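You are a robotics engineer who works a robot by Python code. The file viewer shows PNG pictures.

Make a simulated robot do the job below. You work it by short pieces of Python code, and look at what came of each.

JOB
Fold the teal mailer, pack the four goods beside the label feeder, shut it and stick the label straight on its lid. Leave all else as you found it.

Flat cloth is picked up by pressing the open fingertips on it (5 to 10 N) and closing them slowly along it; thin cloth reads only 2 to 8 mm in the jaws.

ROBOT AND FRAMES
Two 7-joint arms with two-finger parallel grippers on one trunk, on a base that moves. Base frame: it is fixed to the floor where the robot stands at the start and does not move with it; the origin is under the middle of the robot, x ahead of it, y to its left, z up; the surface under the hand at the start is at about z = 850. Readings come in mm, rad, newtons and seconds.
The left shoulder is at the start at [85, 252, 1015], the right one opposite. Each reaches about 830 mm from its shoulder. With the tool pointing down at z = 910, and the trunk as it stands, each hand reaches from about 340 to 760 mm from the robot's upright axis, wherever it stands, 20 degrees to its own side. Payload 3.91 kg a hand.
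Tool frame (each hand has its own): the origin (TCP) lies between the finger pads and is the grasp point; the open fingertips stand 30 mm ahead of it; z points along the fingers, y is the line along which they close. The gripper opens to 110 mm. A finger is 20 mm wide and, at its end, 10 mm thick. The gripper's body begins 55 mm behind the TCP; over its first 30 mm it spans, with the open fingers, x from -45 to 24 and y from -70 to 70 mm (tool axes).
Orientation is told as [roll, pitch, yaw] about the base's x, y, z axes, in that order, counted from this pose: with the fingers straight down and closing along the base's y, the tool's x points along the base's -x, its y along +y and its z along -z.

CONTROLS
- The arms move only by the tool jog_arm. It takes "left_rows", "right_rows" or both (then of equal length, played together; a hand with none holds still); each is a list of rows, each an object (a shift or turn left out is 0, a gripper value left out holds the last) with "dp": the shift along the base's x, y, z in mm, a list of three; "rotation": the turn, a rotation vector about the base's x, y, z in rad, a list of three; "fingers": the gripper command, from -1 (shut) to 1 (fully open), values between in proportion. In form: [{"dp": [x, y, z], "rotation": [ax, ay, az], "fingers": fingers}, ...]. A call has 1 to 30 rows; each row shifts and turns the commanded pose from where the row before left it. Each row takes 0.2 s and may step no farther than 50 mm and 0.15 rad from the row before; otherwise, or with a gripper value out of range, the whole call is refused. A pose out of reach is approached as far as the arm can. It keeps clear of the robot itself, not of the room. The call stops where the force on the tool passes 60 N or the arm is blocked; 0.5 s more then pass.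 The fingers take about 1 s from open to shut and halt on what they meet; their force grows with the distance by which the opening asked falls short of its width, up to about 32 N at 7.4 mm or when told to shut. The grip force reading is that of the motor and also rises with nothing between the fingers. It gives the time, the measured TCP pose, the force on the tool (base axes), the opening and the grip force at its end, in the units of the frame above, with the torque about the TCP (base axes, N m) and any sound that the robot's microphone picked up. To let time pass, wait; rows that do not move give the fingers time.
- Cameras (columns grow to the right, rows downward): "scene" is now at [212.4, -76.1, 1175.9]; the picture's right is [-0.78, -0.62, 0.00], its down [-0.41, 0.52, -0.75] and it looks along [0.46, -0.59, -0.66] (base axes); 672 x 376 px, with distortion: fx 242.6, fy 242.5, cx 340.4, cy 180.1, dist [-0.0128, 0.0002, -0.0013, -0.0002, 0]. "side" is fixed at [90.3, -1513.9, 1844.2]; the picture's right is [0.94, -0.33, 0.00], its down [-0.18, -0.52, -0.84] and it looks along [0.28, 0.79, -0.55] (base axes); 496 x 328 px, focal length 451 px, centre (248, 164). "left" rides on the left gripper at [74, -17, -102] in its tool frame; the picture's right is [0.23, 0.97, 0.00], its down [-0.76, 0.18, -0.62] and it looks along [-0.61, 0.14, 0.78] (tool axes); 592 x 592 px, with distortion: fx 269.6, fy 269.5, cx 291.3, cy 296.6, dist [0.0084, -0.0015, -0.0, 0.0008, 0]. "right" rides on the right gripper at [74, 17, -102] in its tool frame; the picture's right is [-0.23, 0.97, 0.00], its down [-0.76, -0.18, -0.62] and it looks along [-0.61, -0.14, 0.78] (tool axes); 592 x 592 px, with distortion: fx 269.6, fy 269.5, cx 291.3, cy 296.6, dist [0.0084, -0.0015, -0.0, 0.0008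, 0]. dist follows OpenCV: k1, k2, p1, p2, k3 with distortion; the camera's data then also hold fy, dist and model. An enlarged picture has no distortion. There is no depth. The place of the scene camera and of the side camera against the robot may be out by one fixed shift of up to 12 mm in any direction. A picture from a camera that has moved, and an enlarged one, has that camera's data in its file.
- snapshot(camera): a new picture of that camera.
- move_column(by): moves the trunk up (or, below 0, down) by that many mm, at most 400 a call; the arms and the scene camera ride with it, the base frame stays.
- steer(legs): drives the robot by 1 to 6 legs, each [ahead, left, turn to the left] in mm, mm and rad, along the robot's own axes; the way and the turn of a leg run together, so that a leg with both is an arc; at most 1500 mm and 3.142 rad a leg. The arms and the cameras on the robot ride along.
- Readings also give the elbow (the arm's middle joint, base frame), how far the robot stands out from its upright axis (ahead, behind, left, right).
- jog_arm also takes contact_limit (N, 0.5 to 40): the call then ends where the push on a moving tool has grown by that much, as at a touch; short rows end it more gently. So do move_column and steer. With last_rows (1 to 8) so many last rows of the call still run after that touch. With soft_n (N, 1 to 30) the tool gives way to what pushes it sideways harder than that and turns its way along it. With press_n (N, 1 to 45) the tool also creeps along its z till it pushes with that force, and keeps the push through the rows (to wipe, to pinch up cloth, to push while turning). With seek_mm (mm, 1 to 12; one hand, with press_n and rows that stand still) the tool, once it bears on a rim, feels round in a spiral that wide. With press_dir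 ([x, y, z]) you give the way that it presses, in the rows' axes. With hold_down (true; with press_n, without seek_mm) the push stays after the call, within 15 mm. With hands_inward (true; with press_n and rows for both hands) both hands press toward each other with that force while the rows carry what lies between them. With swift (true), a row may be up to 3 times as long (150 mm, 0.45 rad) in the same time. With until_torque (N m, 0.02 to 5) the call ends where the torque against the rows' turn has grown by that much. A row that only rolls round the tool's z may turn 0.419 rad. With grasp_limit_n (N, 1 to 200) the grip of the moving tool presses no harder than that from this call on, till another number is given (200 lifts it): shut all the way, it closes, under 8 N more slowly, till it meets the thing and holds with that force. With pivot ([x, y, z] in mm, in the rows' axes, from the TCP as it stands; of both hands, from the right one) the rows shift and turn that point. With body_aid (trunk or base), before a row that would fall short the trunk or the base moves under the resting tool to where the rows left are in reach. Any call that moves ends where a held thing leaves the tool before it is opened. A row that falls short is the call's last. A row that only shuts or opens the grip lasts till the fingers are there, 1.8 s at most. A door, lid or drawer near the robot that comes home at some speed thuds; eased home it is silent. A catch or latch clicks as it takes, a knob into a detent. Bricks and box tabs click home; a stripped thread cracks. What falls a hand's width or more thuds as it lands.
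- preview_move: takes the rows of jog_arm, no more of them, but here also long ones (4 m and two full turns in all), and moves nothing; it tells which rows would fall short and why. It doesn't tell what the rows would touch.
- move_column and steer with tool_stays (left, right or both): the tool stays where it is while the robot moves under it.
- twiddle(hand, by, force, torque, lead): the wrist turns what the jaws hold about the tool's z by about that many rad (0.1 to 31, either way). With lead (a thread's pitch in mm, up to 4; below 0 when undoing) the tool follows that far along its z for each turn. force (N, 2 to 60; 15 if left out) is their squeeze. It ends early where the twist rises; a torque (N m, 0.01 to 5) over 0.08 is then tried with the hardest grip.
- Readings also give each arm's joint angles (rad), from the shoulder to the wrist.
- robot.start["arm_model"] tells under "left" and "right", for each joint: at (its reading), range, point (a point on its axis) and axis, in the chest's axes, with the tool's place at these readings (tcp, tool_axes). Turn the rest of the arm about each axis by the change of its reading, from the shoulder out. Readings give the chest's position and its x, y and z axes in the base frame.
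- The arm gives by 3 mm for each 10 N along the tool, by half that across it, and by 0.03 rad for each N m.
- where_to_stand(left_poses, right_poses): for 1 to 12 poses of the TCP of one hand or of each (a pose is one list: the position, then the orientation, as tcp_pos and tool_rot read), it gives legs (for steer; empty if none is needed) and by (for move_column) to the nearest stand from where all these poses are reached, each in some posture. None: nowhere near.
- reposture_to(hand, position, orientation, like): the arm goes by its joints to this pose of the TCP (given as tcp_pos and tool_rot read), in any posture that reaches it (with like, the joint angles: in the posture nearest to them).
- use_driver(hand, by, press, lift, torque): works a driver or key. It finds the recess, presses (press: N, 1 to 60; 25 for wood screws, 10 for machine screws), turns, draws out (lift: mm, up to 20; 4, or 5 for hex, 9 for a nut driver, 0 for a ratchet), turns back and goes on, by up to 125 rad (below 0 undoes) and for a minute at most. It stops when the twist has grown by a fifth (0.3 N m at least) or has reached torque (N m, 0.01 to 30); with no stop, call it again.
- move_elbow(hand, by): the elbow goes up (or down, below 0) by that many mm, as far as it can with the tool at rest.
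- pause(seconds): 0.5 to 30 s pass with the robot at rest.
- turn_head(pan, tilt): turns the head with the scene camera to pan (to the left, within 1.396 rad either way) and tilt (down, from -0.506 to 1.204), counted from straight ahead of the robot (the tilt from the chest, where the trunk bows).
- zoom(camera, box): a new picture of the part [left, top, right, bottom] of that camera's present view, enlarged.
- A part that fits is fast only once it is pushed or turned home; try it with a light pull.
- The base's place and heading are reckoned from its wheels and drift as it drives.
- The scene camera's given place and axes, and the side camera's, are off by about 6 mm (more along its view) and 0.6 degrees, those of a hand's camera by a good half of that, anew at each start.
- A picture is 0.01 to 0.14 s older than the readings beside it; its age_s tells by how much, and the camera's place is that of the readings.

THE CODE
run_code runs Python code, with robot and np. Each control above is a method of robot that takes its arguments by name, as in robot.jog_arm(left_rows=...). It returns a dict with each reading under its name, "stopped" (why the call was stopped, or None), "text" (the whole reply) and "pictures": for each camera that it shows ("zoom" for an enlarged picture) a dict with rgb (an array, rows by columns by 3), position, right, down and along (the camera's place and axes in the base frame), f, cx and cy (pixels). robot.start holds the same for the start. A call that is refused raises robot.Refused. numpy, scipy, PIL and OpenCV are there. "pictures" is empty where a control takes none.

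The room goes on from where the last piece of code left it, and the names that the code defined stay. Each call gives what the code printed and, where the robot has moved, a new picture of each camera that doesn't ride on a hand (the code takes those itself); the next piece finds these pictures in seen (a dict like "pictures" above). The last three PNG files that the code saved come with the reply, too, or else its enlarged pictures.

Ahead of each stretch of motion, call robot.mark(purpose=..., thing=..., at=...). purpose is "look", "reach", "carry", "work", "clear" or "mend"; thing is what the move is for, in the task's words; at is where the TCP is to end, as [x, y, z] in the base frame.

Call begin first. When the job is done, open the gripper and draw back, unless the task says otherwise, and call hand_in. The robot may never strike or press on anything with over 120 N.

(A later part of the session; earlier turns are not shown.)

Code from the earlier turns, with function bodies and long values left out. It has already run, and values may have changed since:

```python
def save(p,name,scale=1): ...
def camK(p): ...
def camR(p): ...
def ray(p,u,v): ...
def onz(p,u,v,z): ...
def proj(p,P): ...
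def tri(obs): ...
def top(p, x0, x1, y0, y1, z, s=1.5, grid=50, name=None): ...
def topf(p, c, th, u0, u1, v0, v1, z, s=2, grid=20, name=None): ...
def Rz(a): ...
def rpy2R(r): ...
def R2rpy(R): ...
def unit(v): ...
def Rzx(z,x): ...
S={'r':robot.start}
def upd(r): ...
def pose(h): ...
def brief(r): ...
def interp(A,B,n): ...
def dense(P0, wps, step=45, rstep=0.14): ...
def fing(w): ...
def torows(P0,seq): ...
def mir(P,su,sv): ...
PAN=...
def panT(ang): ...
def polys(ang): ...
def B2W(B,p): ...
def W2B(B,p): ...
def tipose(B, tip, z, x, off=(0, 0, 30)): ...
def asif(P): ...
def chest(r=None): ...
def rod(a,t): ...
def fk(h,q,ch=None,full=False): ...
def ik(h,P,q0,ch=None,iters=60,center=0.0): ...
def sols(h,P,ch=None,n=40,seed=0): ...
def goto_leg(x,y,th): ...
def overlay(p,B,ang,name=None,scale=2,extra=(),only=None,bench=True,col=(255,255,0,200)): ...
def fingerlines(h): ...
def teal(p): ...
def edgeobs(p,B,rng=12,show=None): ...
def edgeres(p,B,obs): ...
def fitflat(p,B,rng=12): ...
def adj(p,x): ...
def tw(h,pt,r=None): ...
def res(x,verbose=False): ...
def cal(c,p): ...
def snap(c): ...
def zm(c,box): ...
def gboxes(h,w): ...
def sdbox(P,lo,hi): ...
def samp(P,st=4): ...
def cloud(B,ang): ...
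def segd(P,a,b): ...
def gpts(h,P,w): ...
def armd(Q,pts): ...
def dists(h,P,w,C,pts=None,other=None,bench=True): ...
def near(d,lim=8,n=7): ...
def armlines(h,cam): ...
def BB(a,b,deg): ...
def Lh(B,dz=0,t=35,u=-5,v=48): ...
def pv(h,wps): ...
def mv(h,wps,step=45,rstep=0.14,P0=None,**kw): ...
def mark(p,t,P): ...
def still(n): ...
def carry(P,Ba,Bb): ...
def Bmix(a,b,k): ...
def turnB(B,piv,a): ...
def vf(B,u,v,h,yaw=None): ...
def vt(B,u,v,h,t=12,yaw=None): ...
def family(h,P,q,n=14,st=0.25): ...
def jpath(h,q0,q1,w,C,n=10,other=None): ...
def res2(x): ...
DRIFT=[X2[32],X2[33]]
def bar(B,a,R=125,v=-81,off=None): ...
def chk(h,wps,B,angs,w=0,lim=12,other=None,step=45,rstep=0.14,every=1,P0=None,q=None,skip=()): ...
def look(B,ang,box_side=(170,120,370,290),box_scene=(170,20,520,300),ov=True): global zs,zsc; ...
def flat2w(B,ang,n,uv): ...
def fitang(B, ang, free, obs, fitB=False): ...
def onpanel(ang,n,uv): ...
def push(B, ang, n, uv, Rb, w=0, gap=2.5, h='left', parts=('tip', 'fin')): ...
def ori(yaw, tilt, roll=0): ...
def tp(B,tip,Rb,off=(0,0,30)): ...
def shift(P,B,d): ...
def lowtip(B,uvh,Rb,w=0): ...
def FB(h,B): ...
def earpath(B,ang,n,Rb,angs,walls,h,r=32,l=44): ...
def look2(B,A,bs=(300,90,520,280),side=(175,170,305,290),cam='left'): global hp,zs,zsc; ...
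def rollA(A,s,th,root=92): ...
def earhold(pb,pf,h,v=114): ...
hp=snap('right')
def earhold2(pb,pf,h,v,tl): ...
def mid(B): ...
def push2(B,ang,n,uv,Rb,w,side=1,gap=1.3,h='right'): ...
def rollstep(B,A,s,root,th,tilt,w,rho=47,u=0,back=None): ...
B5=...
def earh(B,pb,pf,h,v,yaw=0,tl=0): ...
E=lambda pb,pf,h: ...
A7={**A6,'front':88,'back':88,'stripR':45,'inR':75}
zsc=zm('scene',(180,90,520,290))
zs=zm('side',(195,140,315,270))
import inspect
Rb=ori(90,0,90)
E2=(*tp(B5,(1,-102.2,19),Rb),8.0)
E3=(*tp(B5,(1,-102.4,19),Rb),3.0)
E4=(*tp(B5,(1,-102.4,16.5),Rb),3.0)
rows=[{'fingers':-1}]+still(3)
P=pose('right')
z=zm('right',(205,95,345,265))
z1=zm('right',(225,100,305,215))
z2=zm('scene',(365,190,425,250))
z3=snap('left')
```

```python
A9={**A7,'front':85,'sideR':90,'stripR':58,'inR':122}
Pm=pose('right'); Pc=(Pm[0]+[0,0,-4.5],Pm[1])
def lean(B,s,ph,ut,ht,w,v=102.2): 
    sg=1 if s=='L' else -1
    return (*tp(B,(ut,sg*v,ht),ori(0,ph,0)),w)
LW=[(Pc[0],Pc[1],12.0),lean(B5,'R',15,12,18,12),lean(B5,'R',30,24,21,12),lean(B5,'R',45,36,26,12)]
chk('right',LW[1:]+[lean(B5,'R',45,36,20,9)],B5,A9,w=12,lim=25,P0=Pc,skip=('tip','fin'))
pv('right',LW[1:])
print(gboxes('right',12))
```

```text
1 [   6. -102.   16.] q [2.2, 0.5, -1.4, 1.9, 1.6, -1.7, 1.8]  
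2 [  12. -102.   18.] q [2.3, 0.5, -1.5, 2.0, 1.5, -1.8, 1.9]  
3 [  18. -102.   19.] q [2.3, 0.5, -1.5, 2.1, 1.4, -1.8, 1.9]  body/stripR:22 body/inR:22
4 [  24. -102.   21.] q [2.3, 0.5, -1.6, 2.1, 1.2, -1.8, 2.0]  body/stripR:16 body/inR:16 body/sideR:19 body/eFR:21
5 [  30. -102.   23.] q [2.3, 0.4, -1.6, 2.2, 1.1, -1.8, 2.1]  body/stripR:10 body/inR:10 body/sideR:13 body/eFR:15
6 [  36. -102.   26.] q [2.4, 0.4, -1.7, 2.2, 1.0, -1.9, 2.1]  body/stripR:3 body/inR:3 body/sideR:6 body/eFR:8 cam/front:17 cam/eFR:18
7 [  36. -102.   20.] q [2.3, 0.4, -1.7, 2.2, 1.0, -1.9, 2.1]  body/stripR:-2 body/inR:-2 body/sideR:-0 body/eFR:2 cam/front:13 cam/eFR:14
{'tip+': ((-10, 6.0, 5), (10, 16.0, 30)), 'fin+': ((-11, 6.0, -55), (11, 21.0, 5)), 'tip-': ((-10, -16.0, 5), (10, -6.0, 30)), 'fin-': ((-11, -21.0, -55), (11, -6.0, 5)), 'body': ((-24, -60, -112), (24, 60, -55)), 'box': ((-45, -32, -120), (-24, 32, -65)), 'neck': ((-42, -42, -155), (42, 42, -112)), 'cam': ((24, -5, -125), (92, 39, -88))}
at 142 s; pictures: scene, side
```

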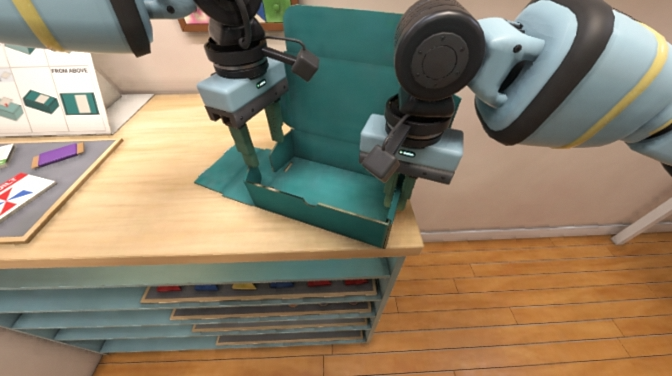

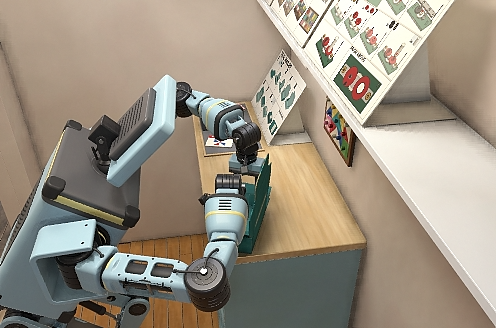

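```python
LW=[(Pc[0],Pc[1],14.0),(Pc[0],Pc[1],14.0),lean(B5,'R',15,12,18,14,101.6),lean(B5,'R',30,24,21,14,101.6),lean(B5,'R',45,36,26,14,101.6)]
mark('work','right inner wall of the mailer',LW[-1])
r=mv('right',LW,P0=Pc,rstep=0.09,contact_limit=12)
print(FB('right',B5),FB('left',B5))
P=pose('right'); print(W2B(B5,P[0]+P[1]@[0,0,30]).round(1))
look2(B5,A9,cam='right'); save(hp,'c.png',1.5)
```

```text
t 146.0 stopped: None
  left [480.1, -354.6, 940.7] [-0.004, 0.0, 0.921] F [0.1, 0.2, 7.6] T [-0.02, -0.07, -0.02] w 57.5 g 0.1 el [340.8, -80.4, 1156.0] q [2.66, 0.36, -1.93, 1.49, -1.11, 1.44, -1.04]
  right [372.2, -546.4, 897.2] [0.013, -0.789, -0.58] F [-1.0, 0.1, 1.9] T [0.14, -0.02, 0.14] w 14.3 g 2.9 el [234.3, -771.6, 1113.1] q [2.5, 0.39, -1.83, 2.22, 1.09, -1.75, 2.2]
  > right joints allow a turn about the tool's z of: [0.873, -5.236]
[-0.9 -0.5  1.9] [-0.   0.2  7.6]
[  36.1 -103.9   24.1]
at 146 s; pictures: scene, side, a.png, b.png, c.png
```

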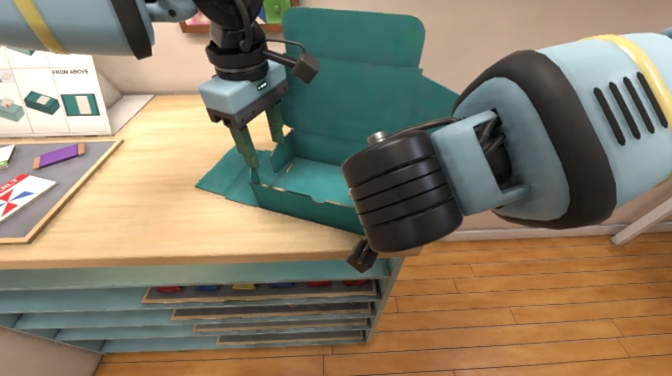

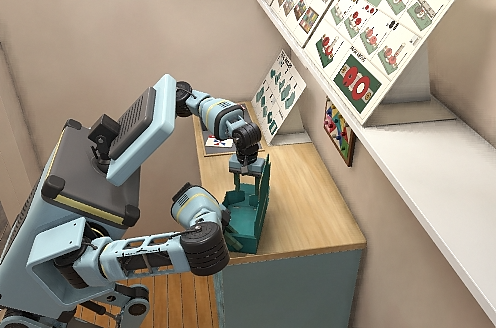

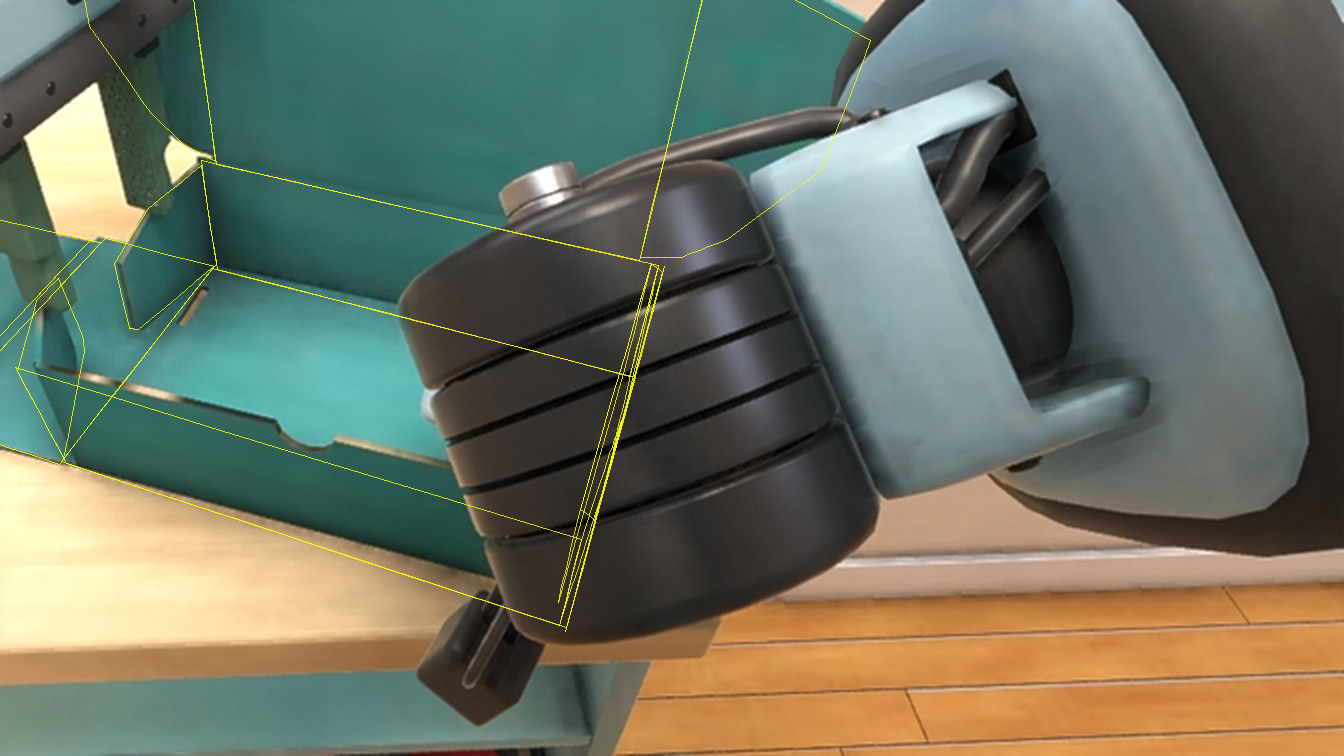

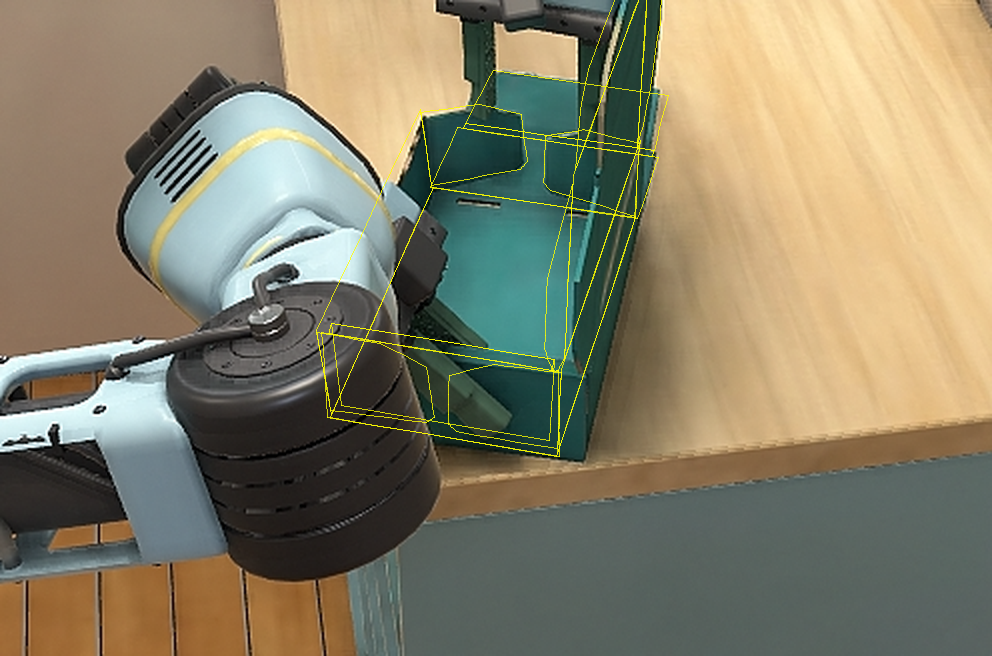

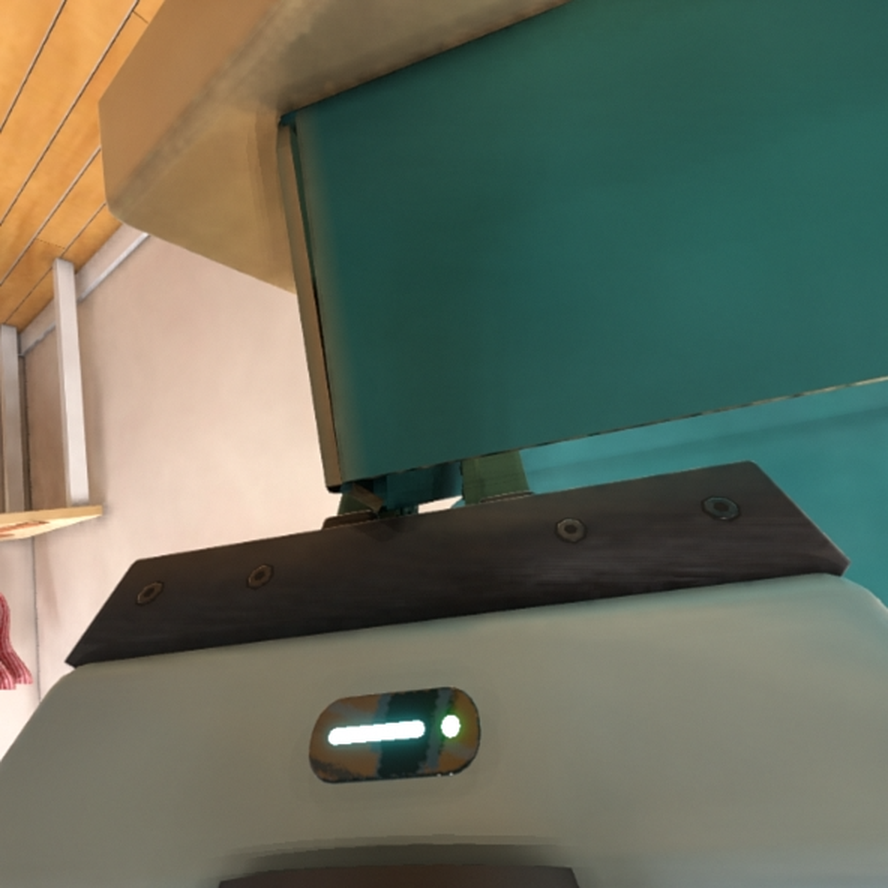

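```python
print(DRIFT)
hp=snap('right'); hl=snap('left')
obs=[(zs,2,'sideR',(65.3,-106),(585,460)),(zsc,2,'front',(-127.8,103.6),(36,366)),(zsc,2,'base',(65.3,103.6),(213,263)),
 (hp,1.5,'sideR',(-65.3,-169.4),(333,490)),(hp,1.5,'sideR',(-65.3,-106),(283,122))]
Af,B6=fitang(B5,A9,['front'],obs,fitB=True); print(np.round(B6[:3],1),np.degrees(B6[3]))
overlay(zsc,B6,Af,'a.png',2,bench=False); overlay(hl,B6,Af,'b.png',1.5,bench=False); 
z=zm('right',(190,280,330,380)); overlay(z,B6,Af,'c.png',1.5,bench=False,only=['stripR','inR','sideR','front'])
P=pose('right'); print('tip',W2B(B6,P[0]+P[1]@[0,0,30]).round(1),'palm edge',W2B(B6,P[0]+P[1]@[23.5,0,-55]).round(1))
```

```text
[np.float64(-4.171048598939847), np.float64(-1.7187455829916878)]
{'back': 88, 'lid': 0, 'tuck': -2, 'front': 88.3, 'eFL': 66, 'eBL': 80, 'eBR': 88, 'eFR': 88, 'sideR': 90, 'stripR': 58, 'inR': 122} res 14.7
[ 419.7 -457.   852. ] -29.41075376006926
tip [  23.8 -102.3   24.1] palm edge [-53.  -98.3  67.3]
at 146 s; pictures: a.png, b.png, c.png
```

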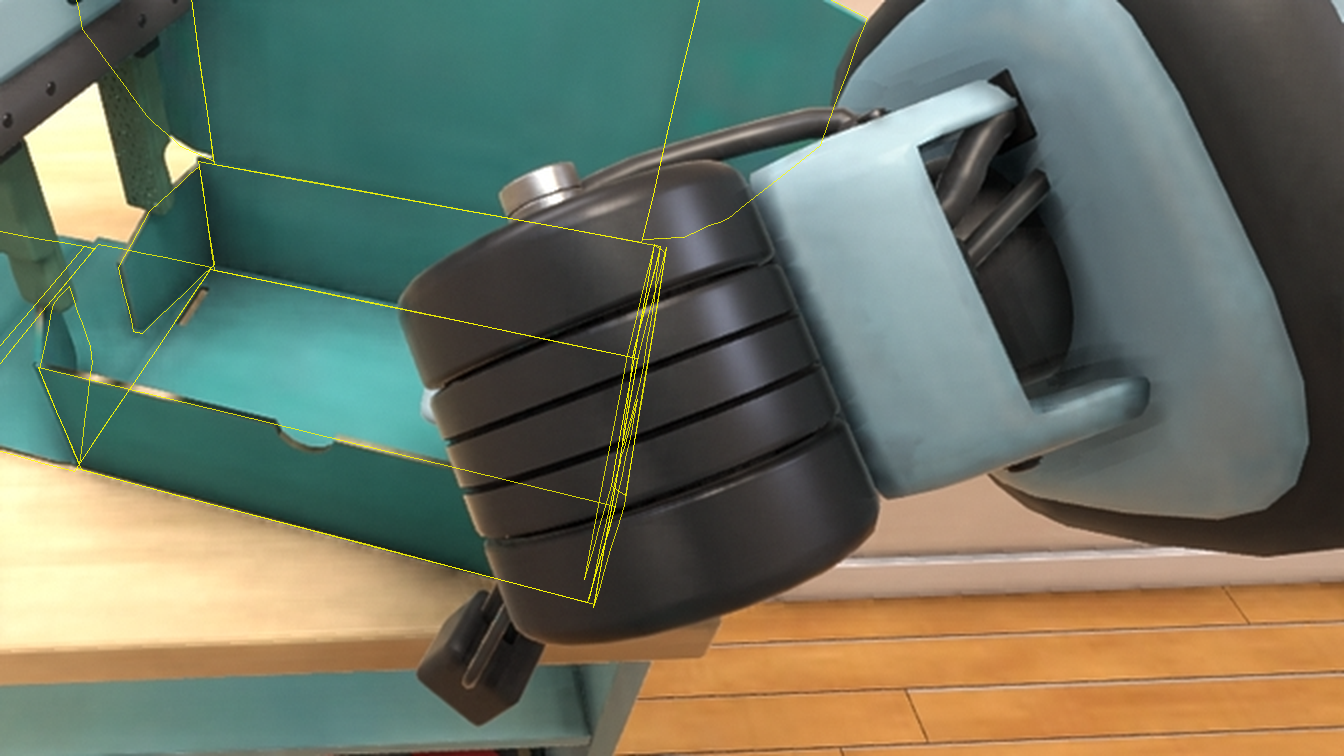

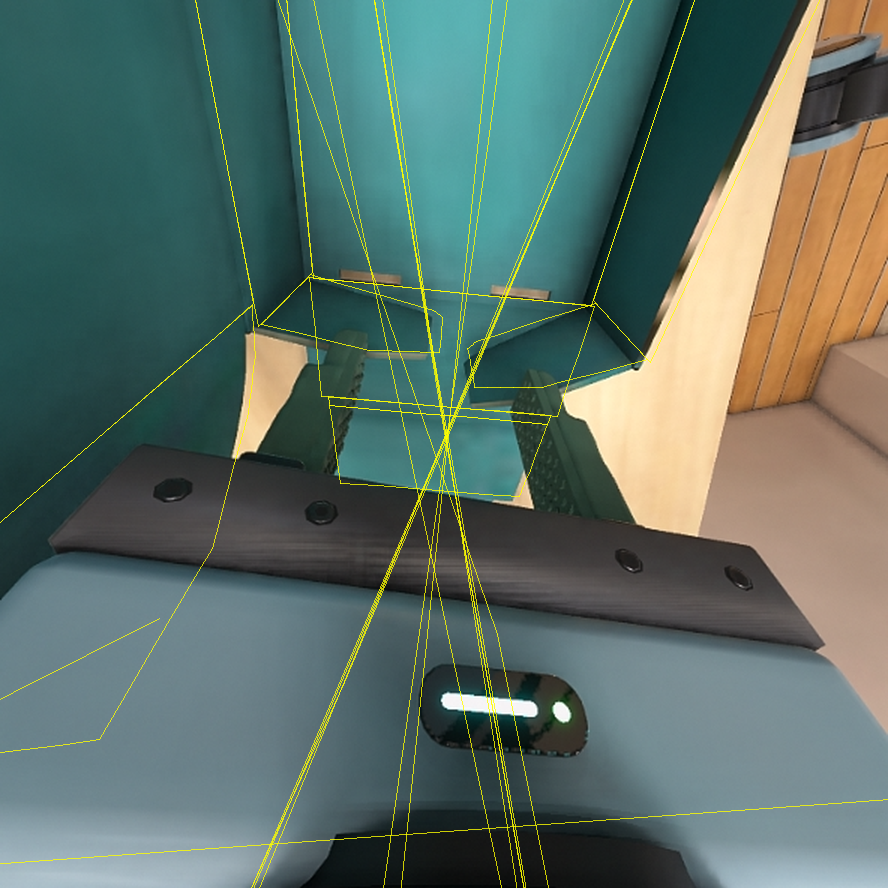

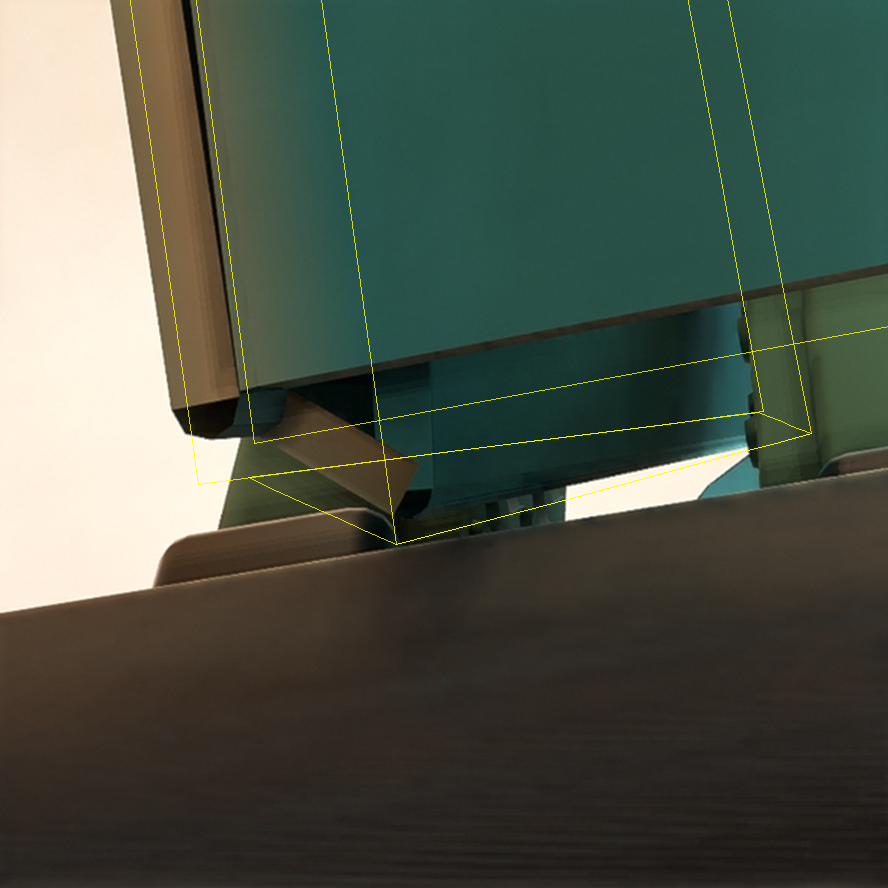

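```python
W=lean(B6,'R',45,25.5,22.8,14,102.4)
r=mv('right',[W],step=2,rstep=0.035)
r=brief(robot.jog_arm(right_rows=still(4)+[{'fingers':fing(10)},{'fingers':fing(6)}]+still(3),press_n=17,press_dir=[0,0,-1]))
print(FB('right',B6),FB('left',B6))
P=pose('right'); print('tip',W2B(B6,P[0]+P[1]@[0,0,30]).round(1),'palm edge',W2B(B6,P[0]+P[1]@[23.5,0,-55]).round(1))
z=zm('right',(190,280,330,380)); save(z,'c.png',1.5)
```

```text
t 146.7 stopped: None
  left [480.0, -354.5, 940.7] [-0.004, 0.002, 0.921] F [0.9, -0.7, 6.3] T [-0.02, -0.02, 0.01] w 57.8 g 0.5 el [340.8, -80.4, 1156.0] q [2.66, 0.36, -1.93, 1.49, -1.11, 1.44, -1.04]
  right [374.3, -546.9, 896.2] [-0.01, -0.786, -0.519] F [-0.1, 3.3, 4.2] T [0.09, 0.1, -0.06] w 13.7 g 0.3 el [229.7, -773.6, 1109.2] q [2.5, 0.41, -1.83, 2.22, 1.08, -1.73, 2.15]
  > right joints allow a turn about the tool's z of: [1.047, -5.236]
t 149.1 stopped: None
  left [479.5, -353.7, 941.0] [-0.001, -0.001, 0.92] F [2.4, -0.7, 7.2] T [0.05, -0.02, -0.06] w 57.8 g 0.0 el [337.2, -79.2, 1154.1] q [2.66, 0.36, -1.93, 1.48, -1.11, 1.44, -1.04]
  right [372.6, -547.8, 894.9] [-0.005, -0.777, -0.52] F [-3.7, -2.2, 14.8] T [0.42, 0.5, 0.06] w 9.0 g 12.2 el [231.9, -781.2, 1107.1] q [2.49, 0.42, -1.83, 2.23, 1.07, -1.72, 2.14]
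  > right joints allow a turn about the tool's z of: [1.047, -5.236]
[-2.1 -3.7 14.8] [2.4 0.6 7.2]
tip [  24.6 -102.6   21.5] palm edge [ -51.8 -101.6   65.6]
at 149 s; pictures: scene, side, c.png
```

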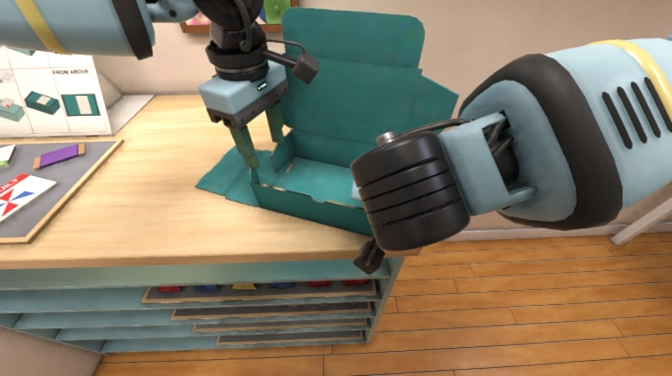

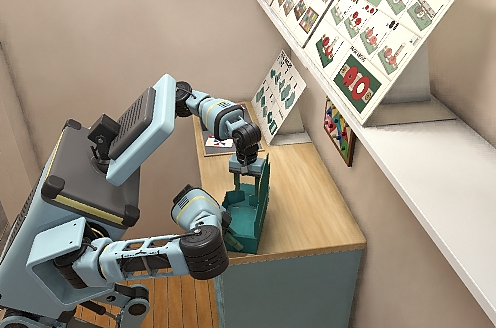

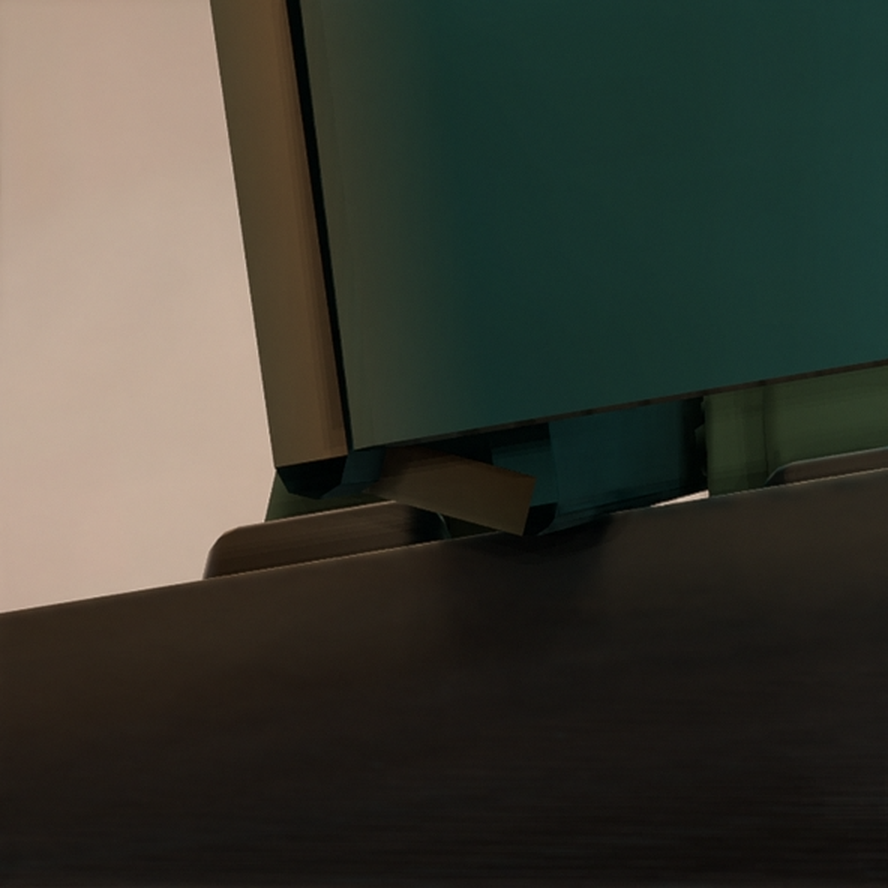

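```python
r=brief(robot.jog_arm(right_rows=[{'fingers':fing(2.5)}]+still(7),press_n=30,press_dir=[0,0,-1]))
print(FB('right',B6),FB('left',B6))
P=pose('right'); print('tip',W2B(B6,P[0]+P[1]@[0,0,30]).round(1),'palm edge',W2B(B6,P[0]+P[1]@[23.5,0,-55]).round(1))
z=zm('right',(190,280,330,380)); save(z,'c.png',1.5)
```

```text
t 151.1 stopped: None
  left [479.3, -353.6, 941.1] [-0.003, -0.003, 0.92] F [2.8, 0.5, 6.4] T [0.07, -0.03, -0.03] w 57.8 g 0.1 el [337.2, -79.2, 1154.1] q [2.66, 0.36, -1.93, 1.48, -1.11, 1.44, -1.04]
  right [372.6, -547.7, 894.9] [-0.002, -0.777, -0.52] F [-4.2, -5.2, 28.9] T [0.5, 0.88, 0.3] w 8.7 g 27.6 el [231.6, -778.7, 1106.4] q [2.49, 0.42, -1.83, 2.23, 1.07, -1.72, 2.14]
  > right joints allow a turn about the tool's z of: [1.047, -5.411]
[-1.1 -6.6 28.9] [2.2 1.8 6.4]
tip [  24.5 -102.4   21.5] palm edge [ -51.8 -101.7   65.6]
at 151 s; pictures: scene, side, c.png
```

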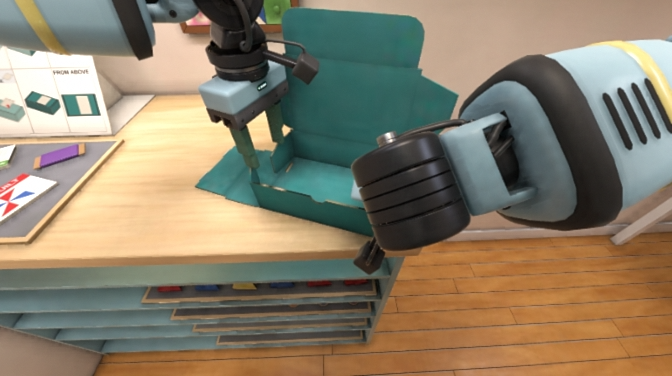

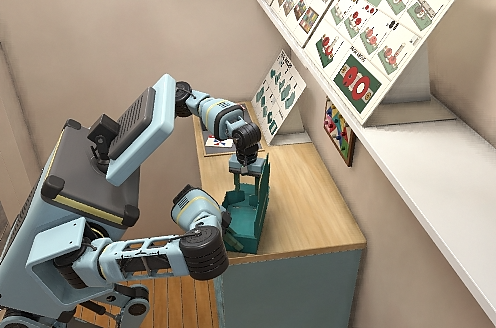

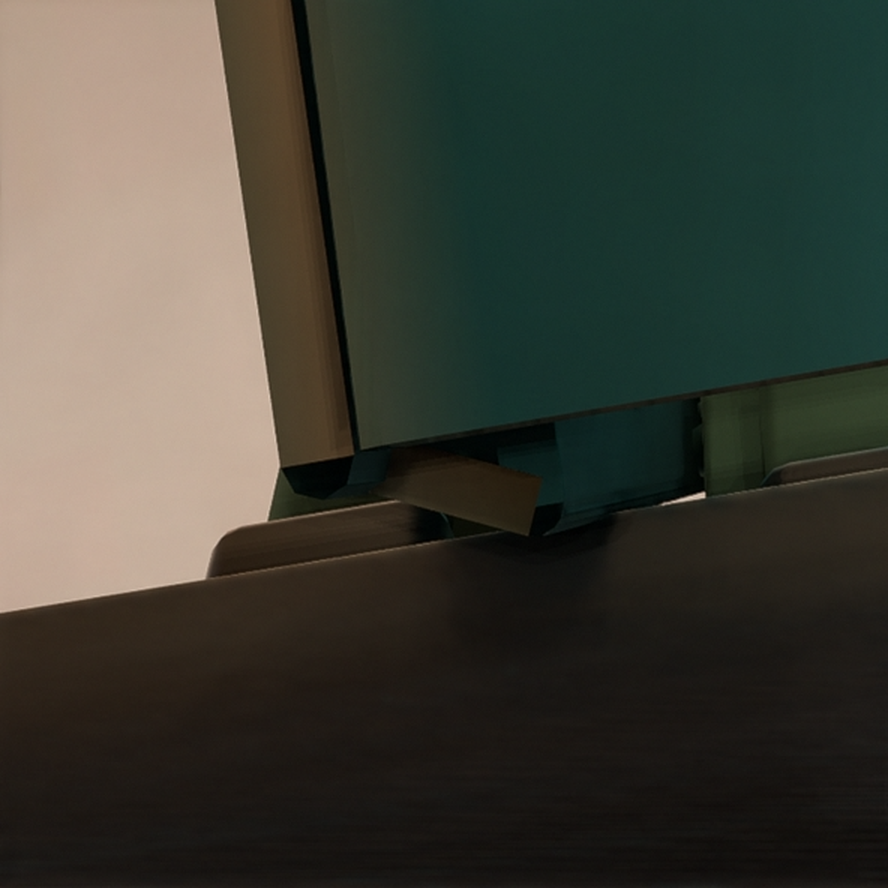

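```python
r=brief(robot.jog_arm(right_rows=[{'fingers':fing(12)}]+still(3)+[{'fingers':-1}]+still(2),press_n=2,press_dir=[0,0,-1]))
print(FB('right',B6),FB('left',B6))
P=pose('right'); print('tip',W2B(B6,P[0]+P[1]@[0,0,30]).round(1),'palm edge',W2B(B6,P[0]+P[1]@[23.5,0,-55]).round(1))
z=zm('right',(190,280,330,380)); save(z,'a.png',1.5)
```

```text
t 152.9 stopped: None
  left [479.5, -353.6, 941.0] [-0.001, -0.001, 0.921] F [0.8, 1.1, 7.4] T [0.02, -0.08, -0.02] w 57.8 g 0.0 el [337.9, -80.8, 1157.1] q [2.66, 0.36, -1.93, 1.49, -1.11, 1.44, -1.04]
  right [373.1, -547.6, 895.3] [-0.004, -0.776, -0.516] F [-1.9, -1.5, 2.4] T [0.23, 0.14, 0.21] w 8.7 g 32.5 el [231.1, -779.5, 1104.5] q [2.49, 0.42, -1.82, 2.23, 1.07, -1.73, 2.14]
  > right joints allow a turn about the tool's z of: [1.047, -5.236]
[-0.9 -2.2  2.4] [0.2 1.4 7.4]
tip [  24.9 -102.    21.9] palm edge [ -51.4 -101.5   66.1]
at 153 s; pictures: scene, side, a.png
```

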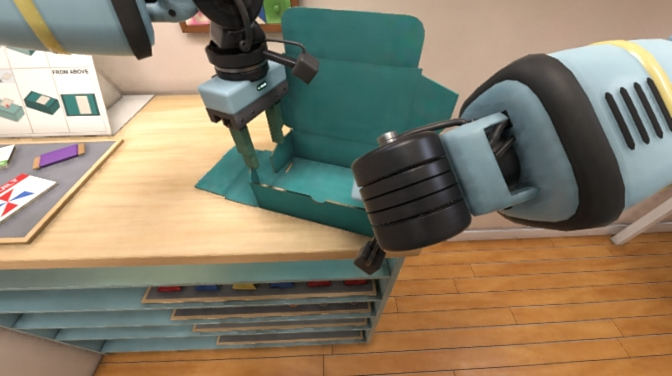

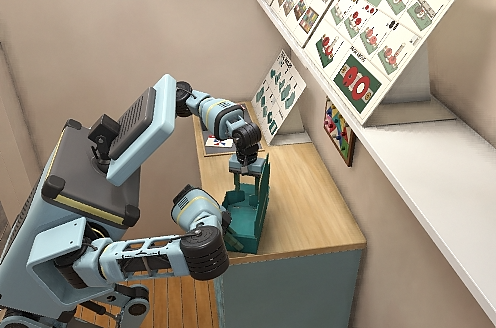

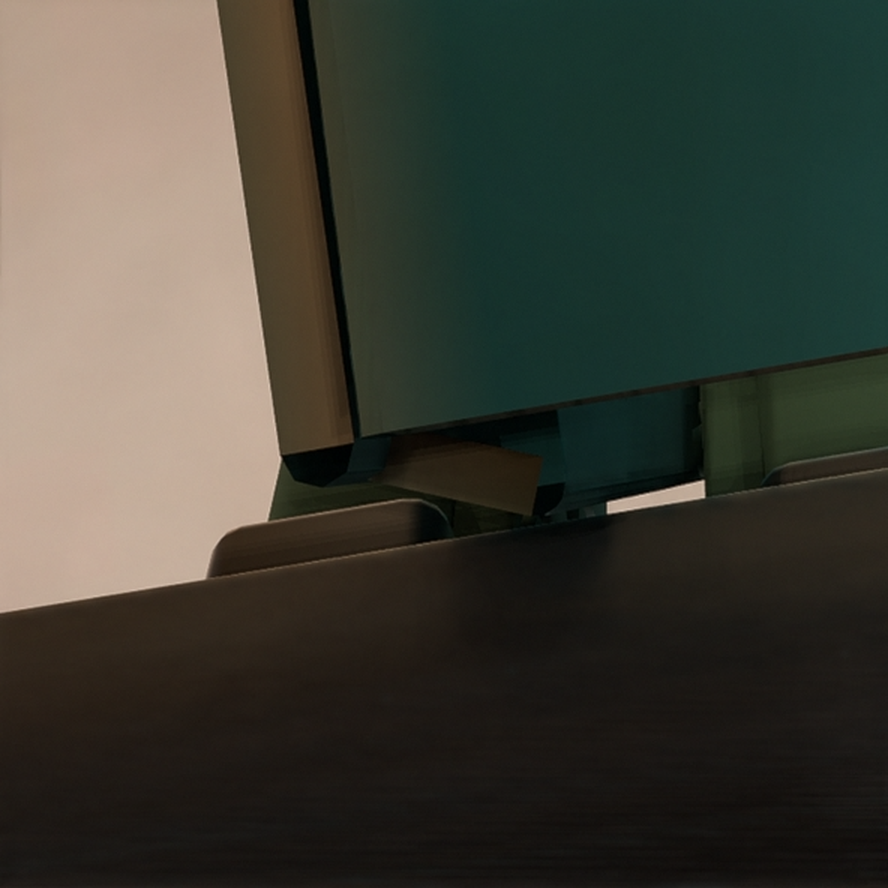

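```python
r=brief(robot.jog_arm(right_rows=still(9),press_n=34,press_dir=[0,0,-1],grasp_limit_n=10))
print(FB('right',B6),FB('left',B6))
P=pose('right'); print('tip',W2B(B6,P[0]+P[1]@[0,0,30]).round(1),'palm edge',W2B(B6,P[0]+P[1]@[23.5,0,-55]).round(1))
z=zm('right',(190,280,330,380)); save(z,'a.png',1.5)
```

```text
t 154.9 stopped: None
  left [479.3, -353.6, 941.1] [-0.003, -0.003, 0.92] F [3.4, 0.5, 5.3] T [0.04, -0.07, -0.01] w 57.8 g 0.0 el [338.2, -81.3, 1154.6] q [2.66, 0.36, -1.93, 1.48, -1.11, 1.44, -1.04]
  right [372.8, -545.8, 889.8] [-0.002, -0.757, -0.519] F [-2.8, -7.6, 34.4] T [0.7, 1.31, 0.27] w 9.5 g 9.1 el [233.7, -777.1, 1099.0] q [2.47, 0.43, -1.82, 2.22, 1.07, -1.72, 2.13]
  > right joints allow a turn about the tool's z of: [1.047, -5.411]
  > heard: click, click
[ 1.3 -8.  34.4] [2.7 2.1 5.3]
tip [  23.4 -100.6   16. ] palm edge [ -52.1 -100.    61.6]
at 155 s; pictures: scene, side, a.png
```

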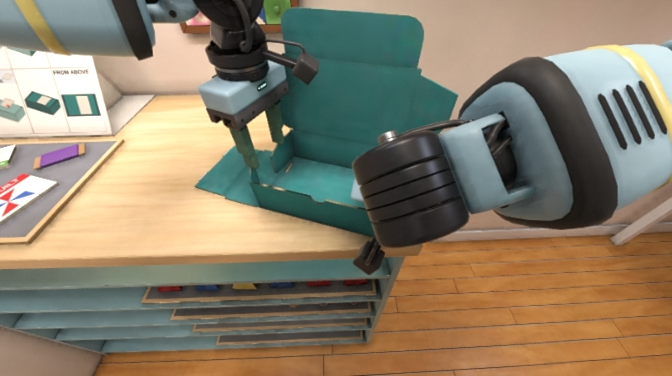

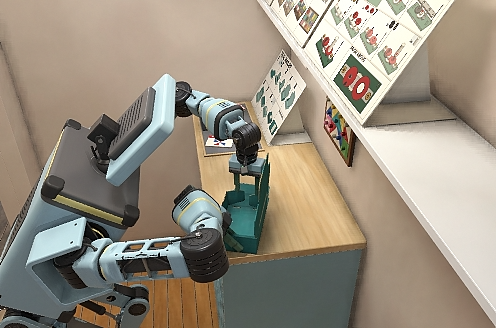

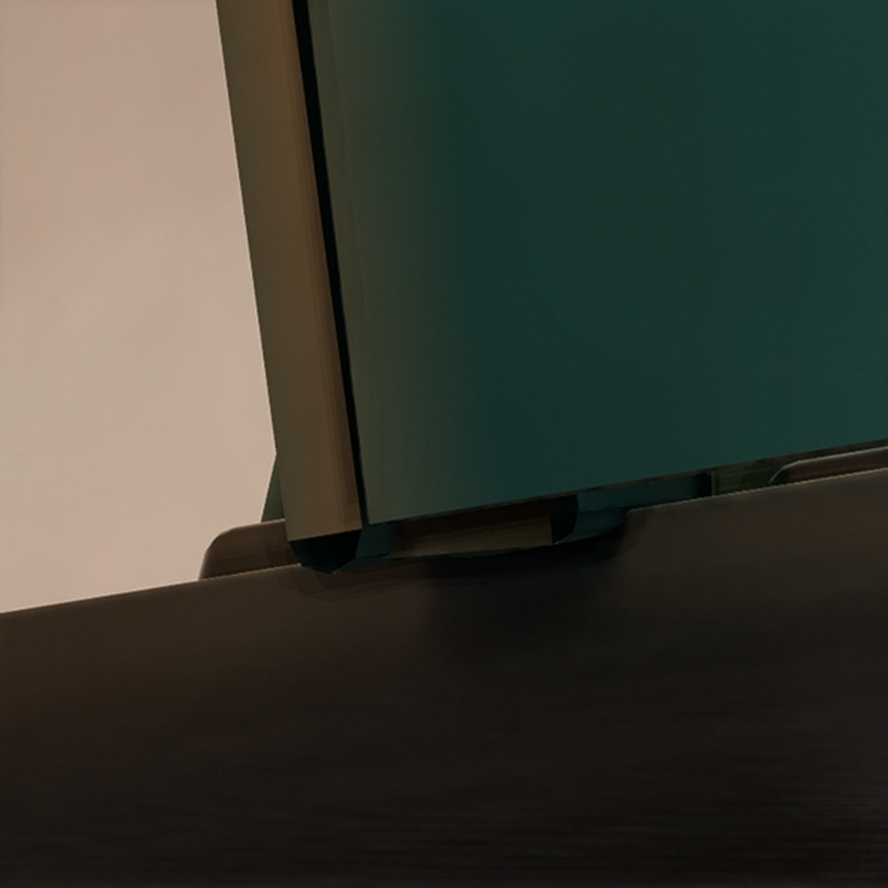

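```python
for n in ['eFL','wingL','tuck','lid','inL','sideL','front']: print(n,PAN[n])
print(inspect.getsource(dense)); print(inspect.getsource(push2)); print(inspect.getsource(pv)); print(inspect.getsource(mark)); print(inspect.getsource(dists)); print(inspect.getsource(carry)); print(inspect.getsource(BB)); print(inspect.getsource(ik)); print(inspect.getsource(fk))
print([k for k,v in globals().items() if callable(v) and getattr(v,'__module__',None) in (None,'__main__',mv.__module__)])
hl=snap('left'); save(hl,'a.png',2)
zsc=zm('scene',(200,110,400,250)); save(zsc,'b.png',2)
zs=zm('side',(175,170,305,290)); save(zs,'c.png',2)
```

```text
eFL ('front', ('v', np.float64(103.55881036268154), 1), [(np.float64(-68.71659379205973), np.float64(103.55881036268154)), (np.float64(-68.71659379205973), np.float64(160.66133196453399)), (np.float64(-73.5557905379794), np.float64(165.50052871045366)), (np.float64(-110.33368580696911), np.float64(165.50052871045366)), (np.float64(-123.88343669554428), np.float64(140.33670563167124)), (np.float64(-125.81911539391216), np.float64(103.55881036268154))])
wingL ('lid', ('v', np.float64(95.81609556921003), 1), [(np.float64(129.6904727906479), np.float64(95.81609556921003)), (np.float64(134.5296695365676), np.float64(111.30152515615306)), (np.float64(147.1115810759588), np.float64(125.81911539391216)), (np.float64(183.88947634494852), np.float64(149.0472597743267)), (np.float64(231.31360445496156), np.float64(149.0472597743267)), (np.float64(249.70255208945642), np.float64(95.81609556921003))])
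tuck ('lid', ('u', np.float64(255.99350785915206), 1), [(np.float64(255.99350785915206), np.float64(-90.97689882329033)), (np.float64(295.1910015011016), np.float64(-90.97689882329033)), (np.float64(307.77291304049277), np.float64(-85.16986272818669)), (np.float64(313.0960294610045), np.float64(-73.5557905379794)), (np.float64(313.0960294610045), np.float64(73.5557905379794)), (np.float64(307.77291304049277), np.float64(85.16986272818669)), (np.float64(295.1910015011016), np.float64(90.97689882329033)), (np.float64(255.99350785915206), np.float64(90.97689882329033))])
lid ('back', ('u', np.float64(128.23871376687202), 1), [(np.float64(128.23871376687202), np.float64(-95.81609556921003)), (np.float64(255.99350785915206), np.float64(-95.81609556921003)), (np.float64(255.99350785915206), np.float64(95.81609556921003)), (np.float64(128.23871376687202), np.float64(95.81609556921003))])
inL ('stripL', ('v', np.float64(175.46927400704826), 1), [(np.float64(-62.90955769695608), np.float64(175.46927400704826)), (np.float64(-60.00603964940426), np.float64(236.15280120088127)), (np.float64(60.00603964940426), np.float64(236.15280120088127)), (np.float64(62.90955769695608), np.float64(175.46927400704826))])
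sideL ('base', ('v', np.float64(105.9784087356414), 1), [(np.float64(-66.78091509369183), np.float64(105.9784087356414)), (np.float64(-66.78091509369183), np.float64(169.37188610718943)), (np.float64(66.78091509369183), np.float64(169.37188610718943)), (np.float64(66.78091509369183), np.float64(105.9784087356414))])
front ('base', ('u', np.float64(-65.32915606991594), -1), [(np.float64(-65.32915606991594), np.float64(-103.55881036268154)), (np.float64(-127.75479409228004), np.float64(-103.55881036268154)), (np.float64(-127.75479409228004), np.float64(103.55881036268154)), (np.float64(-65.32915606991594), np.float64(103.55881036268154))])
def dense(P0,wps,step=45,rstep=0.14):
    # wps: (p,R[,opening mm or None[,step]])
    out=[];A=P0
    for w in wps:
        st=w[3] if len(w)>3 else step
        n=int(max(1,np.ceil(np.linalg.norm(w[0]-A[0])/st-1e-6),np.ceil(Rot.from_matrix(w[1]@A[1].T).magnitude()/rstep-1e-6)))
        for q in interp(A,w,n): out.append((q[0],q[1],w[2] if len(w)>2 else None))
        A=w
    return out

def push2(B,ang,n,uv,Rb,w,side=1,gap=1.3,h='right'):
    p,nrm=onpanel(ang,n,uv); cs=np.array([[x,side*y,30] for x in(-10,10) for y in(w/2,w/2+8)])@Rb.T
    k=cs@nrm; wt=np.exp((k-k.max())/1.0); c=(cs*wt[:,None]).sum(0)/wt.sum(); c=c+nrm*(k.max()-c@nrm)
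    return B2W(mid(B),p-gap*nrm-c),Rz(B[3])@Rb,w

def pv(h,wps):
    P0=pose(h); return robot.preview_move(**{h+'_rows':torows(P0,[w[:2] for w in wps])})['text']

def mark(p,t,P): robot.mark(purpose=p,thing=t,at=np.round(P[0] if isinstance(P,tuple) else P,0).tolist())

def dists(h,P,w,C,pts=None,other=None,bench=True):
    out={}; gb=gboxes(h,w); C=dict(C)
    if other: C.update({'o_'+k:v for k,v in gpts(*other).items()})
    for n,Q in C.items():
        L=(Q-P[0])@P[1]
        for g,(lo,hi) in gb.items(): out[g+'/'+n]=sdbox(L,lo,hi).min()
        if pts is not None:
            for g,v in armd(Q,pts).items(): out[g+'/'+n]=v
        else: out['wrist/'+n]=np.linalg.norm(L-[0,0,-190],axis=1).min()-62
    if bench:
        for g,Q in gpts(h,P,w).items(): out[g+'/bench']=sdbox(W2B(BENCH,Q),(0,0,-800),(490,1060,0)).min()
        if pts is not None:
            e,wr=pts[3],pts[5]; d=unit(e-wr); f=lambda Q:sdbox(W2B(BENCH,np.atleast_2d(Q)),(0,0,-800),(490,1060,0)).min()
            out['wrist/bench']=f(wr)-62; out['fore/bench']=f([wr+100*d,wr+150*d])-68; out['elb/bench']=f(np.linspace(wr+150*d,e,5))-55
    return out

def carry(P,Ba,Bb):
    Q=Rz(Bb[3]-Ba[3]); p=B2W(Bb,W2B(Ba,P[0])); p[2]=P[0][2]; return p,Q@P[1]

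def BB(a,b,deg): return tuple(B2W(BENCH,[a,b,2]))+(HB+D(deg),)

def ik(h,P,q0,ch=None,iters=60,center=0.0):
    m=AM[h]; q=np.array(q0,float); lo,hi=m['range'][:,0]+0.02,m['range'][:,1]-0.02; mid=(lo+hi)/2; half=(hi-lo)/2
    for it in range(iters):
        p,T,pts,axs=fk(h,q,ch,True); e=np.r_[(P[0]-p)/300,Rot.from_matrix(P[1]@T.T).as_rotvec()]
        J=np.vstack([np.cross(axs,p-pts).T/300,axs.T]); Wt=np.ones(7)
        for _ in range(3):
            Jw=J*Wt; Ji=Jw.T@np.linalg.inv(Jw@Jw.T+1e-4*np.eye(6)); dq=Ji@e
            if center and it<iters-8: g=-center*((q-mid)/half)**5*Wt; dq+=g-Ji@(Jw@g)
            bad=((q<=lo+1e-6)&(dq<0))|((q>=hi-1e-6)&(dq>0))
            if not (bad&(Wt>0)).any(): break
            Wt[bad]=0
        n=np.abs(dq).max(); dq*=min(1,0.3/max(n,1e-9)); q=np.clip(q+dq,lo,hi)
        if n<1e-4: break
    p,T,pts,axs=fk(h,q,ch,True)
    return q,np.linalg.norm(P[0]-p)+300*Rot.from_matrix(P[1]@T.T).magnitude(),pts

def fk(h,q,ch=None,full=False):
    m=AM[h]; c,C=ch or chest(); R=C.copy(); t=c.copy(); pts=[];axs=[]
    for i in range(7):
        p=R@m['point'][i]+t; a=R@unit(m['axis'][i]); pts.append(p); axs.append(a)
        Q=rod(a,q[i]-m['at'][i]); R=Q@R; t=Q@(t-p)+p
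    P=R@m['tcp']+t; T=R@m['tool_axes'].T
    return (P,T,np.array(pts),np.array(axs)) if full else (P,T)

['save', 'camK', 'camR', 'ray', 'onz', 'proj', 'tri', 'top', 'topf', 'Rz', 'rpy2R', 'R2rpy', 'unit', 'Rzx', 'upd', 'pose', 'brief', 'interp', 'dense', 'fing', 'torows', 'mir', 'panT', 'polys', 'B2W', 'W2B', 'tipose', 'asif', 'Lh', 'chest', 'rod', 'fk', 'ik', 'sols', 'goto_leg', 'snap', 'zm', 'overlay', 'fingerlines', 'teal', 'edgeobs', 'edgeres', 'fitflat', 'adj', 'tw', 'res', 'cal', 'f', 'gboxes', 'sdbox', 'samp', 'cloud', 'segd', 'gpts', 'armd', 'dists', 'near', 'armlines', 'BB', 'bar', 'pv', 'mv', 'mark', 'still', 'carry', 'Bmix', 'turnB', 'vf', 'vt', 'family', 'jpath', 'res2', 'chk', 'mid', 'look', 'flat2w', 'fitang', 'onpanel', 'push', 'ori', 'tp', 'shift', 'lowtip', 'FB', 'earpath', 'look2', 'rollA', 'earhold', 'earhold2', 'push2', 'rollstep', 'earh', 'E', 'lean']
at 155 s; pictures: a.png, b.png, c.png
```

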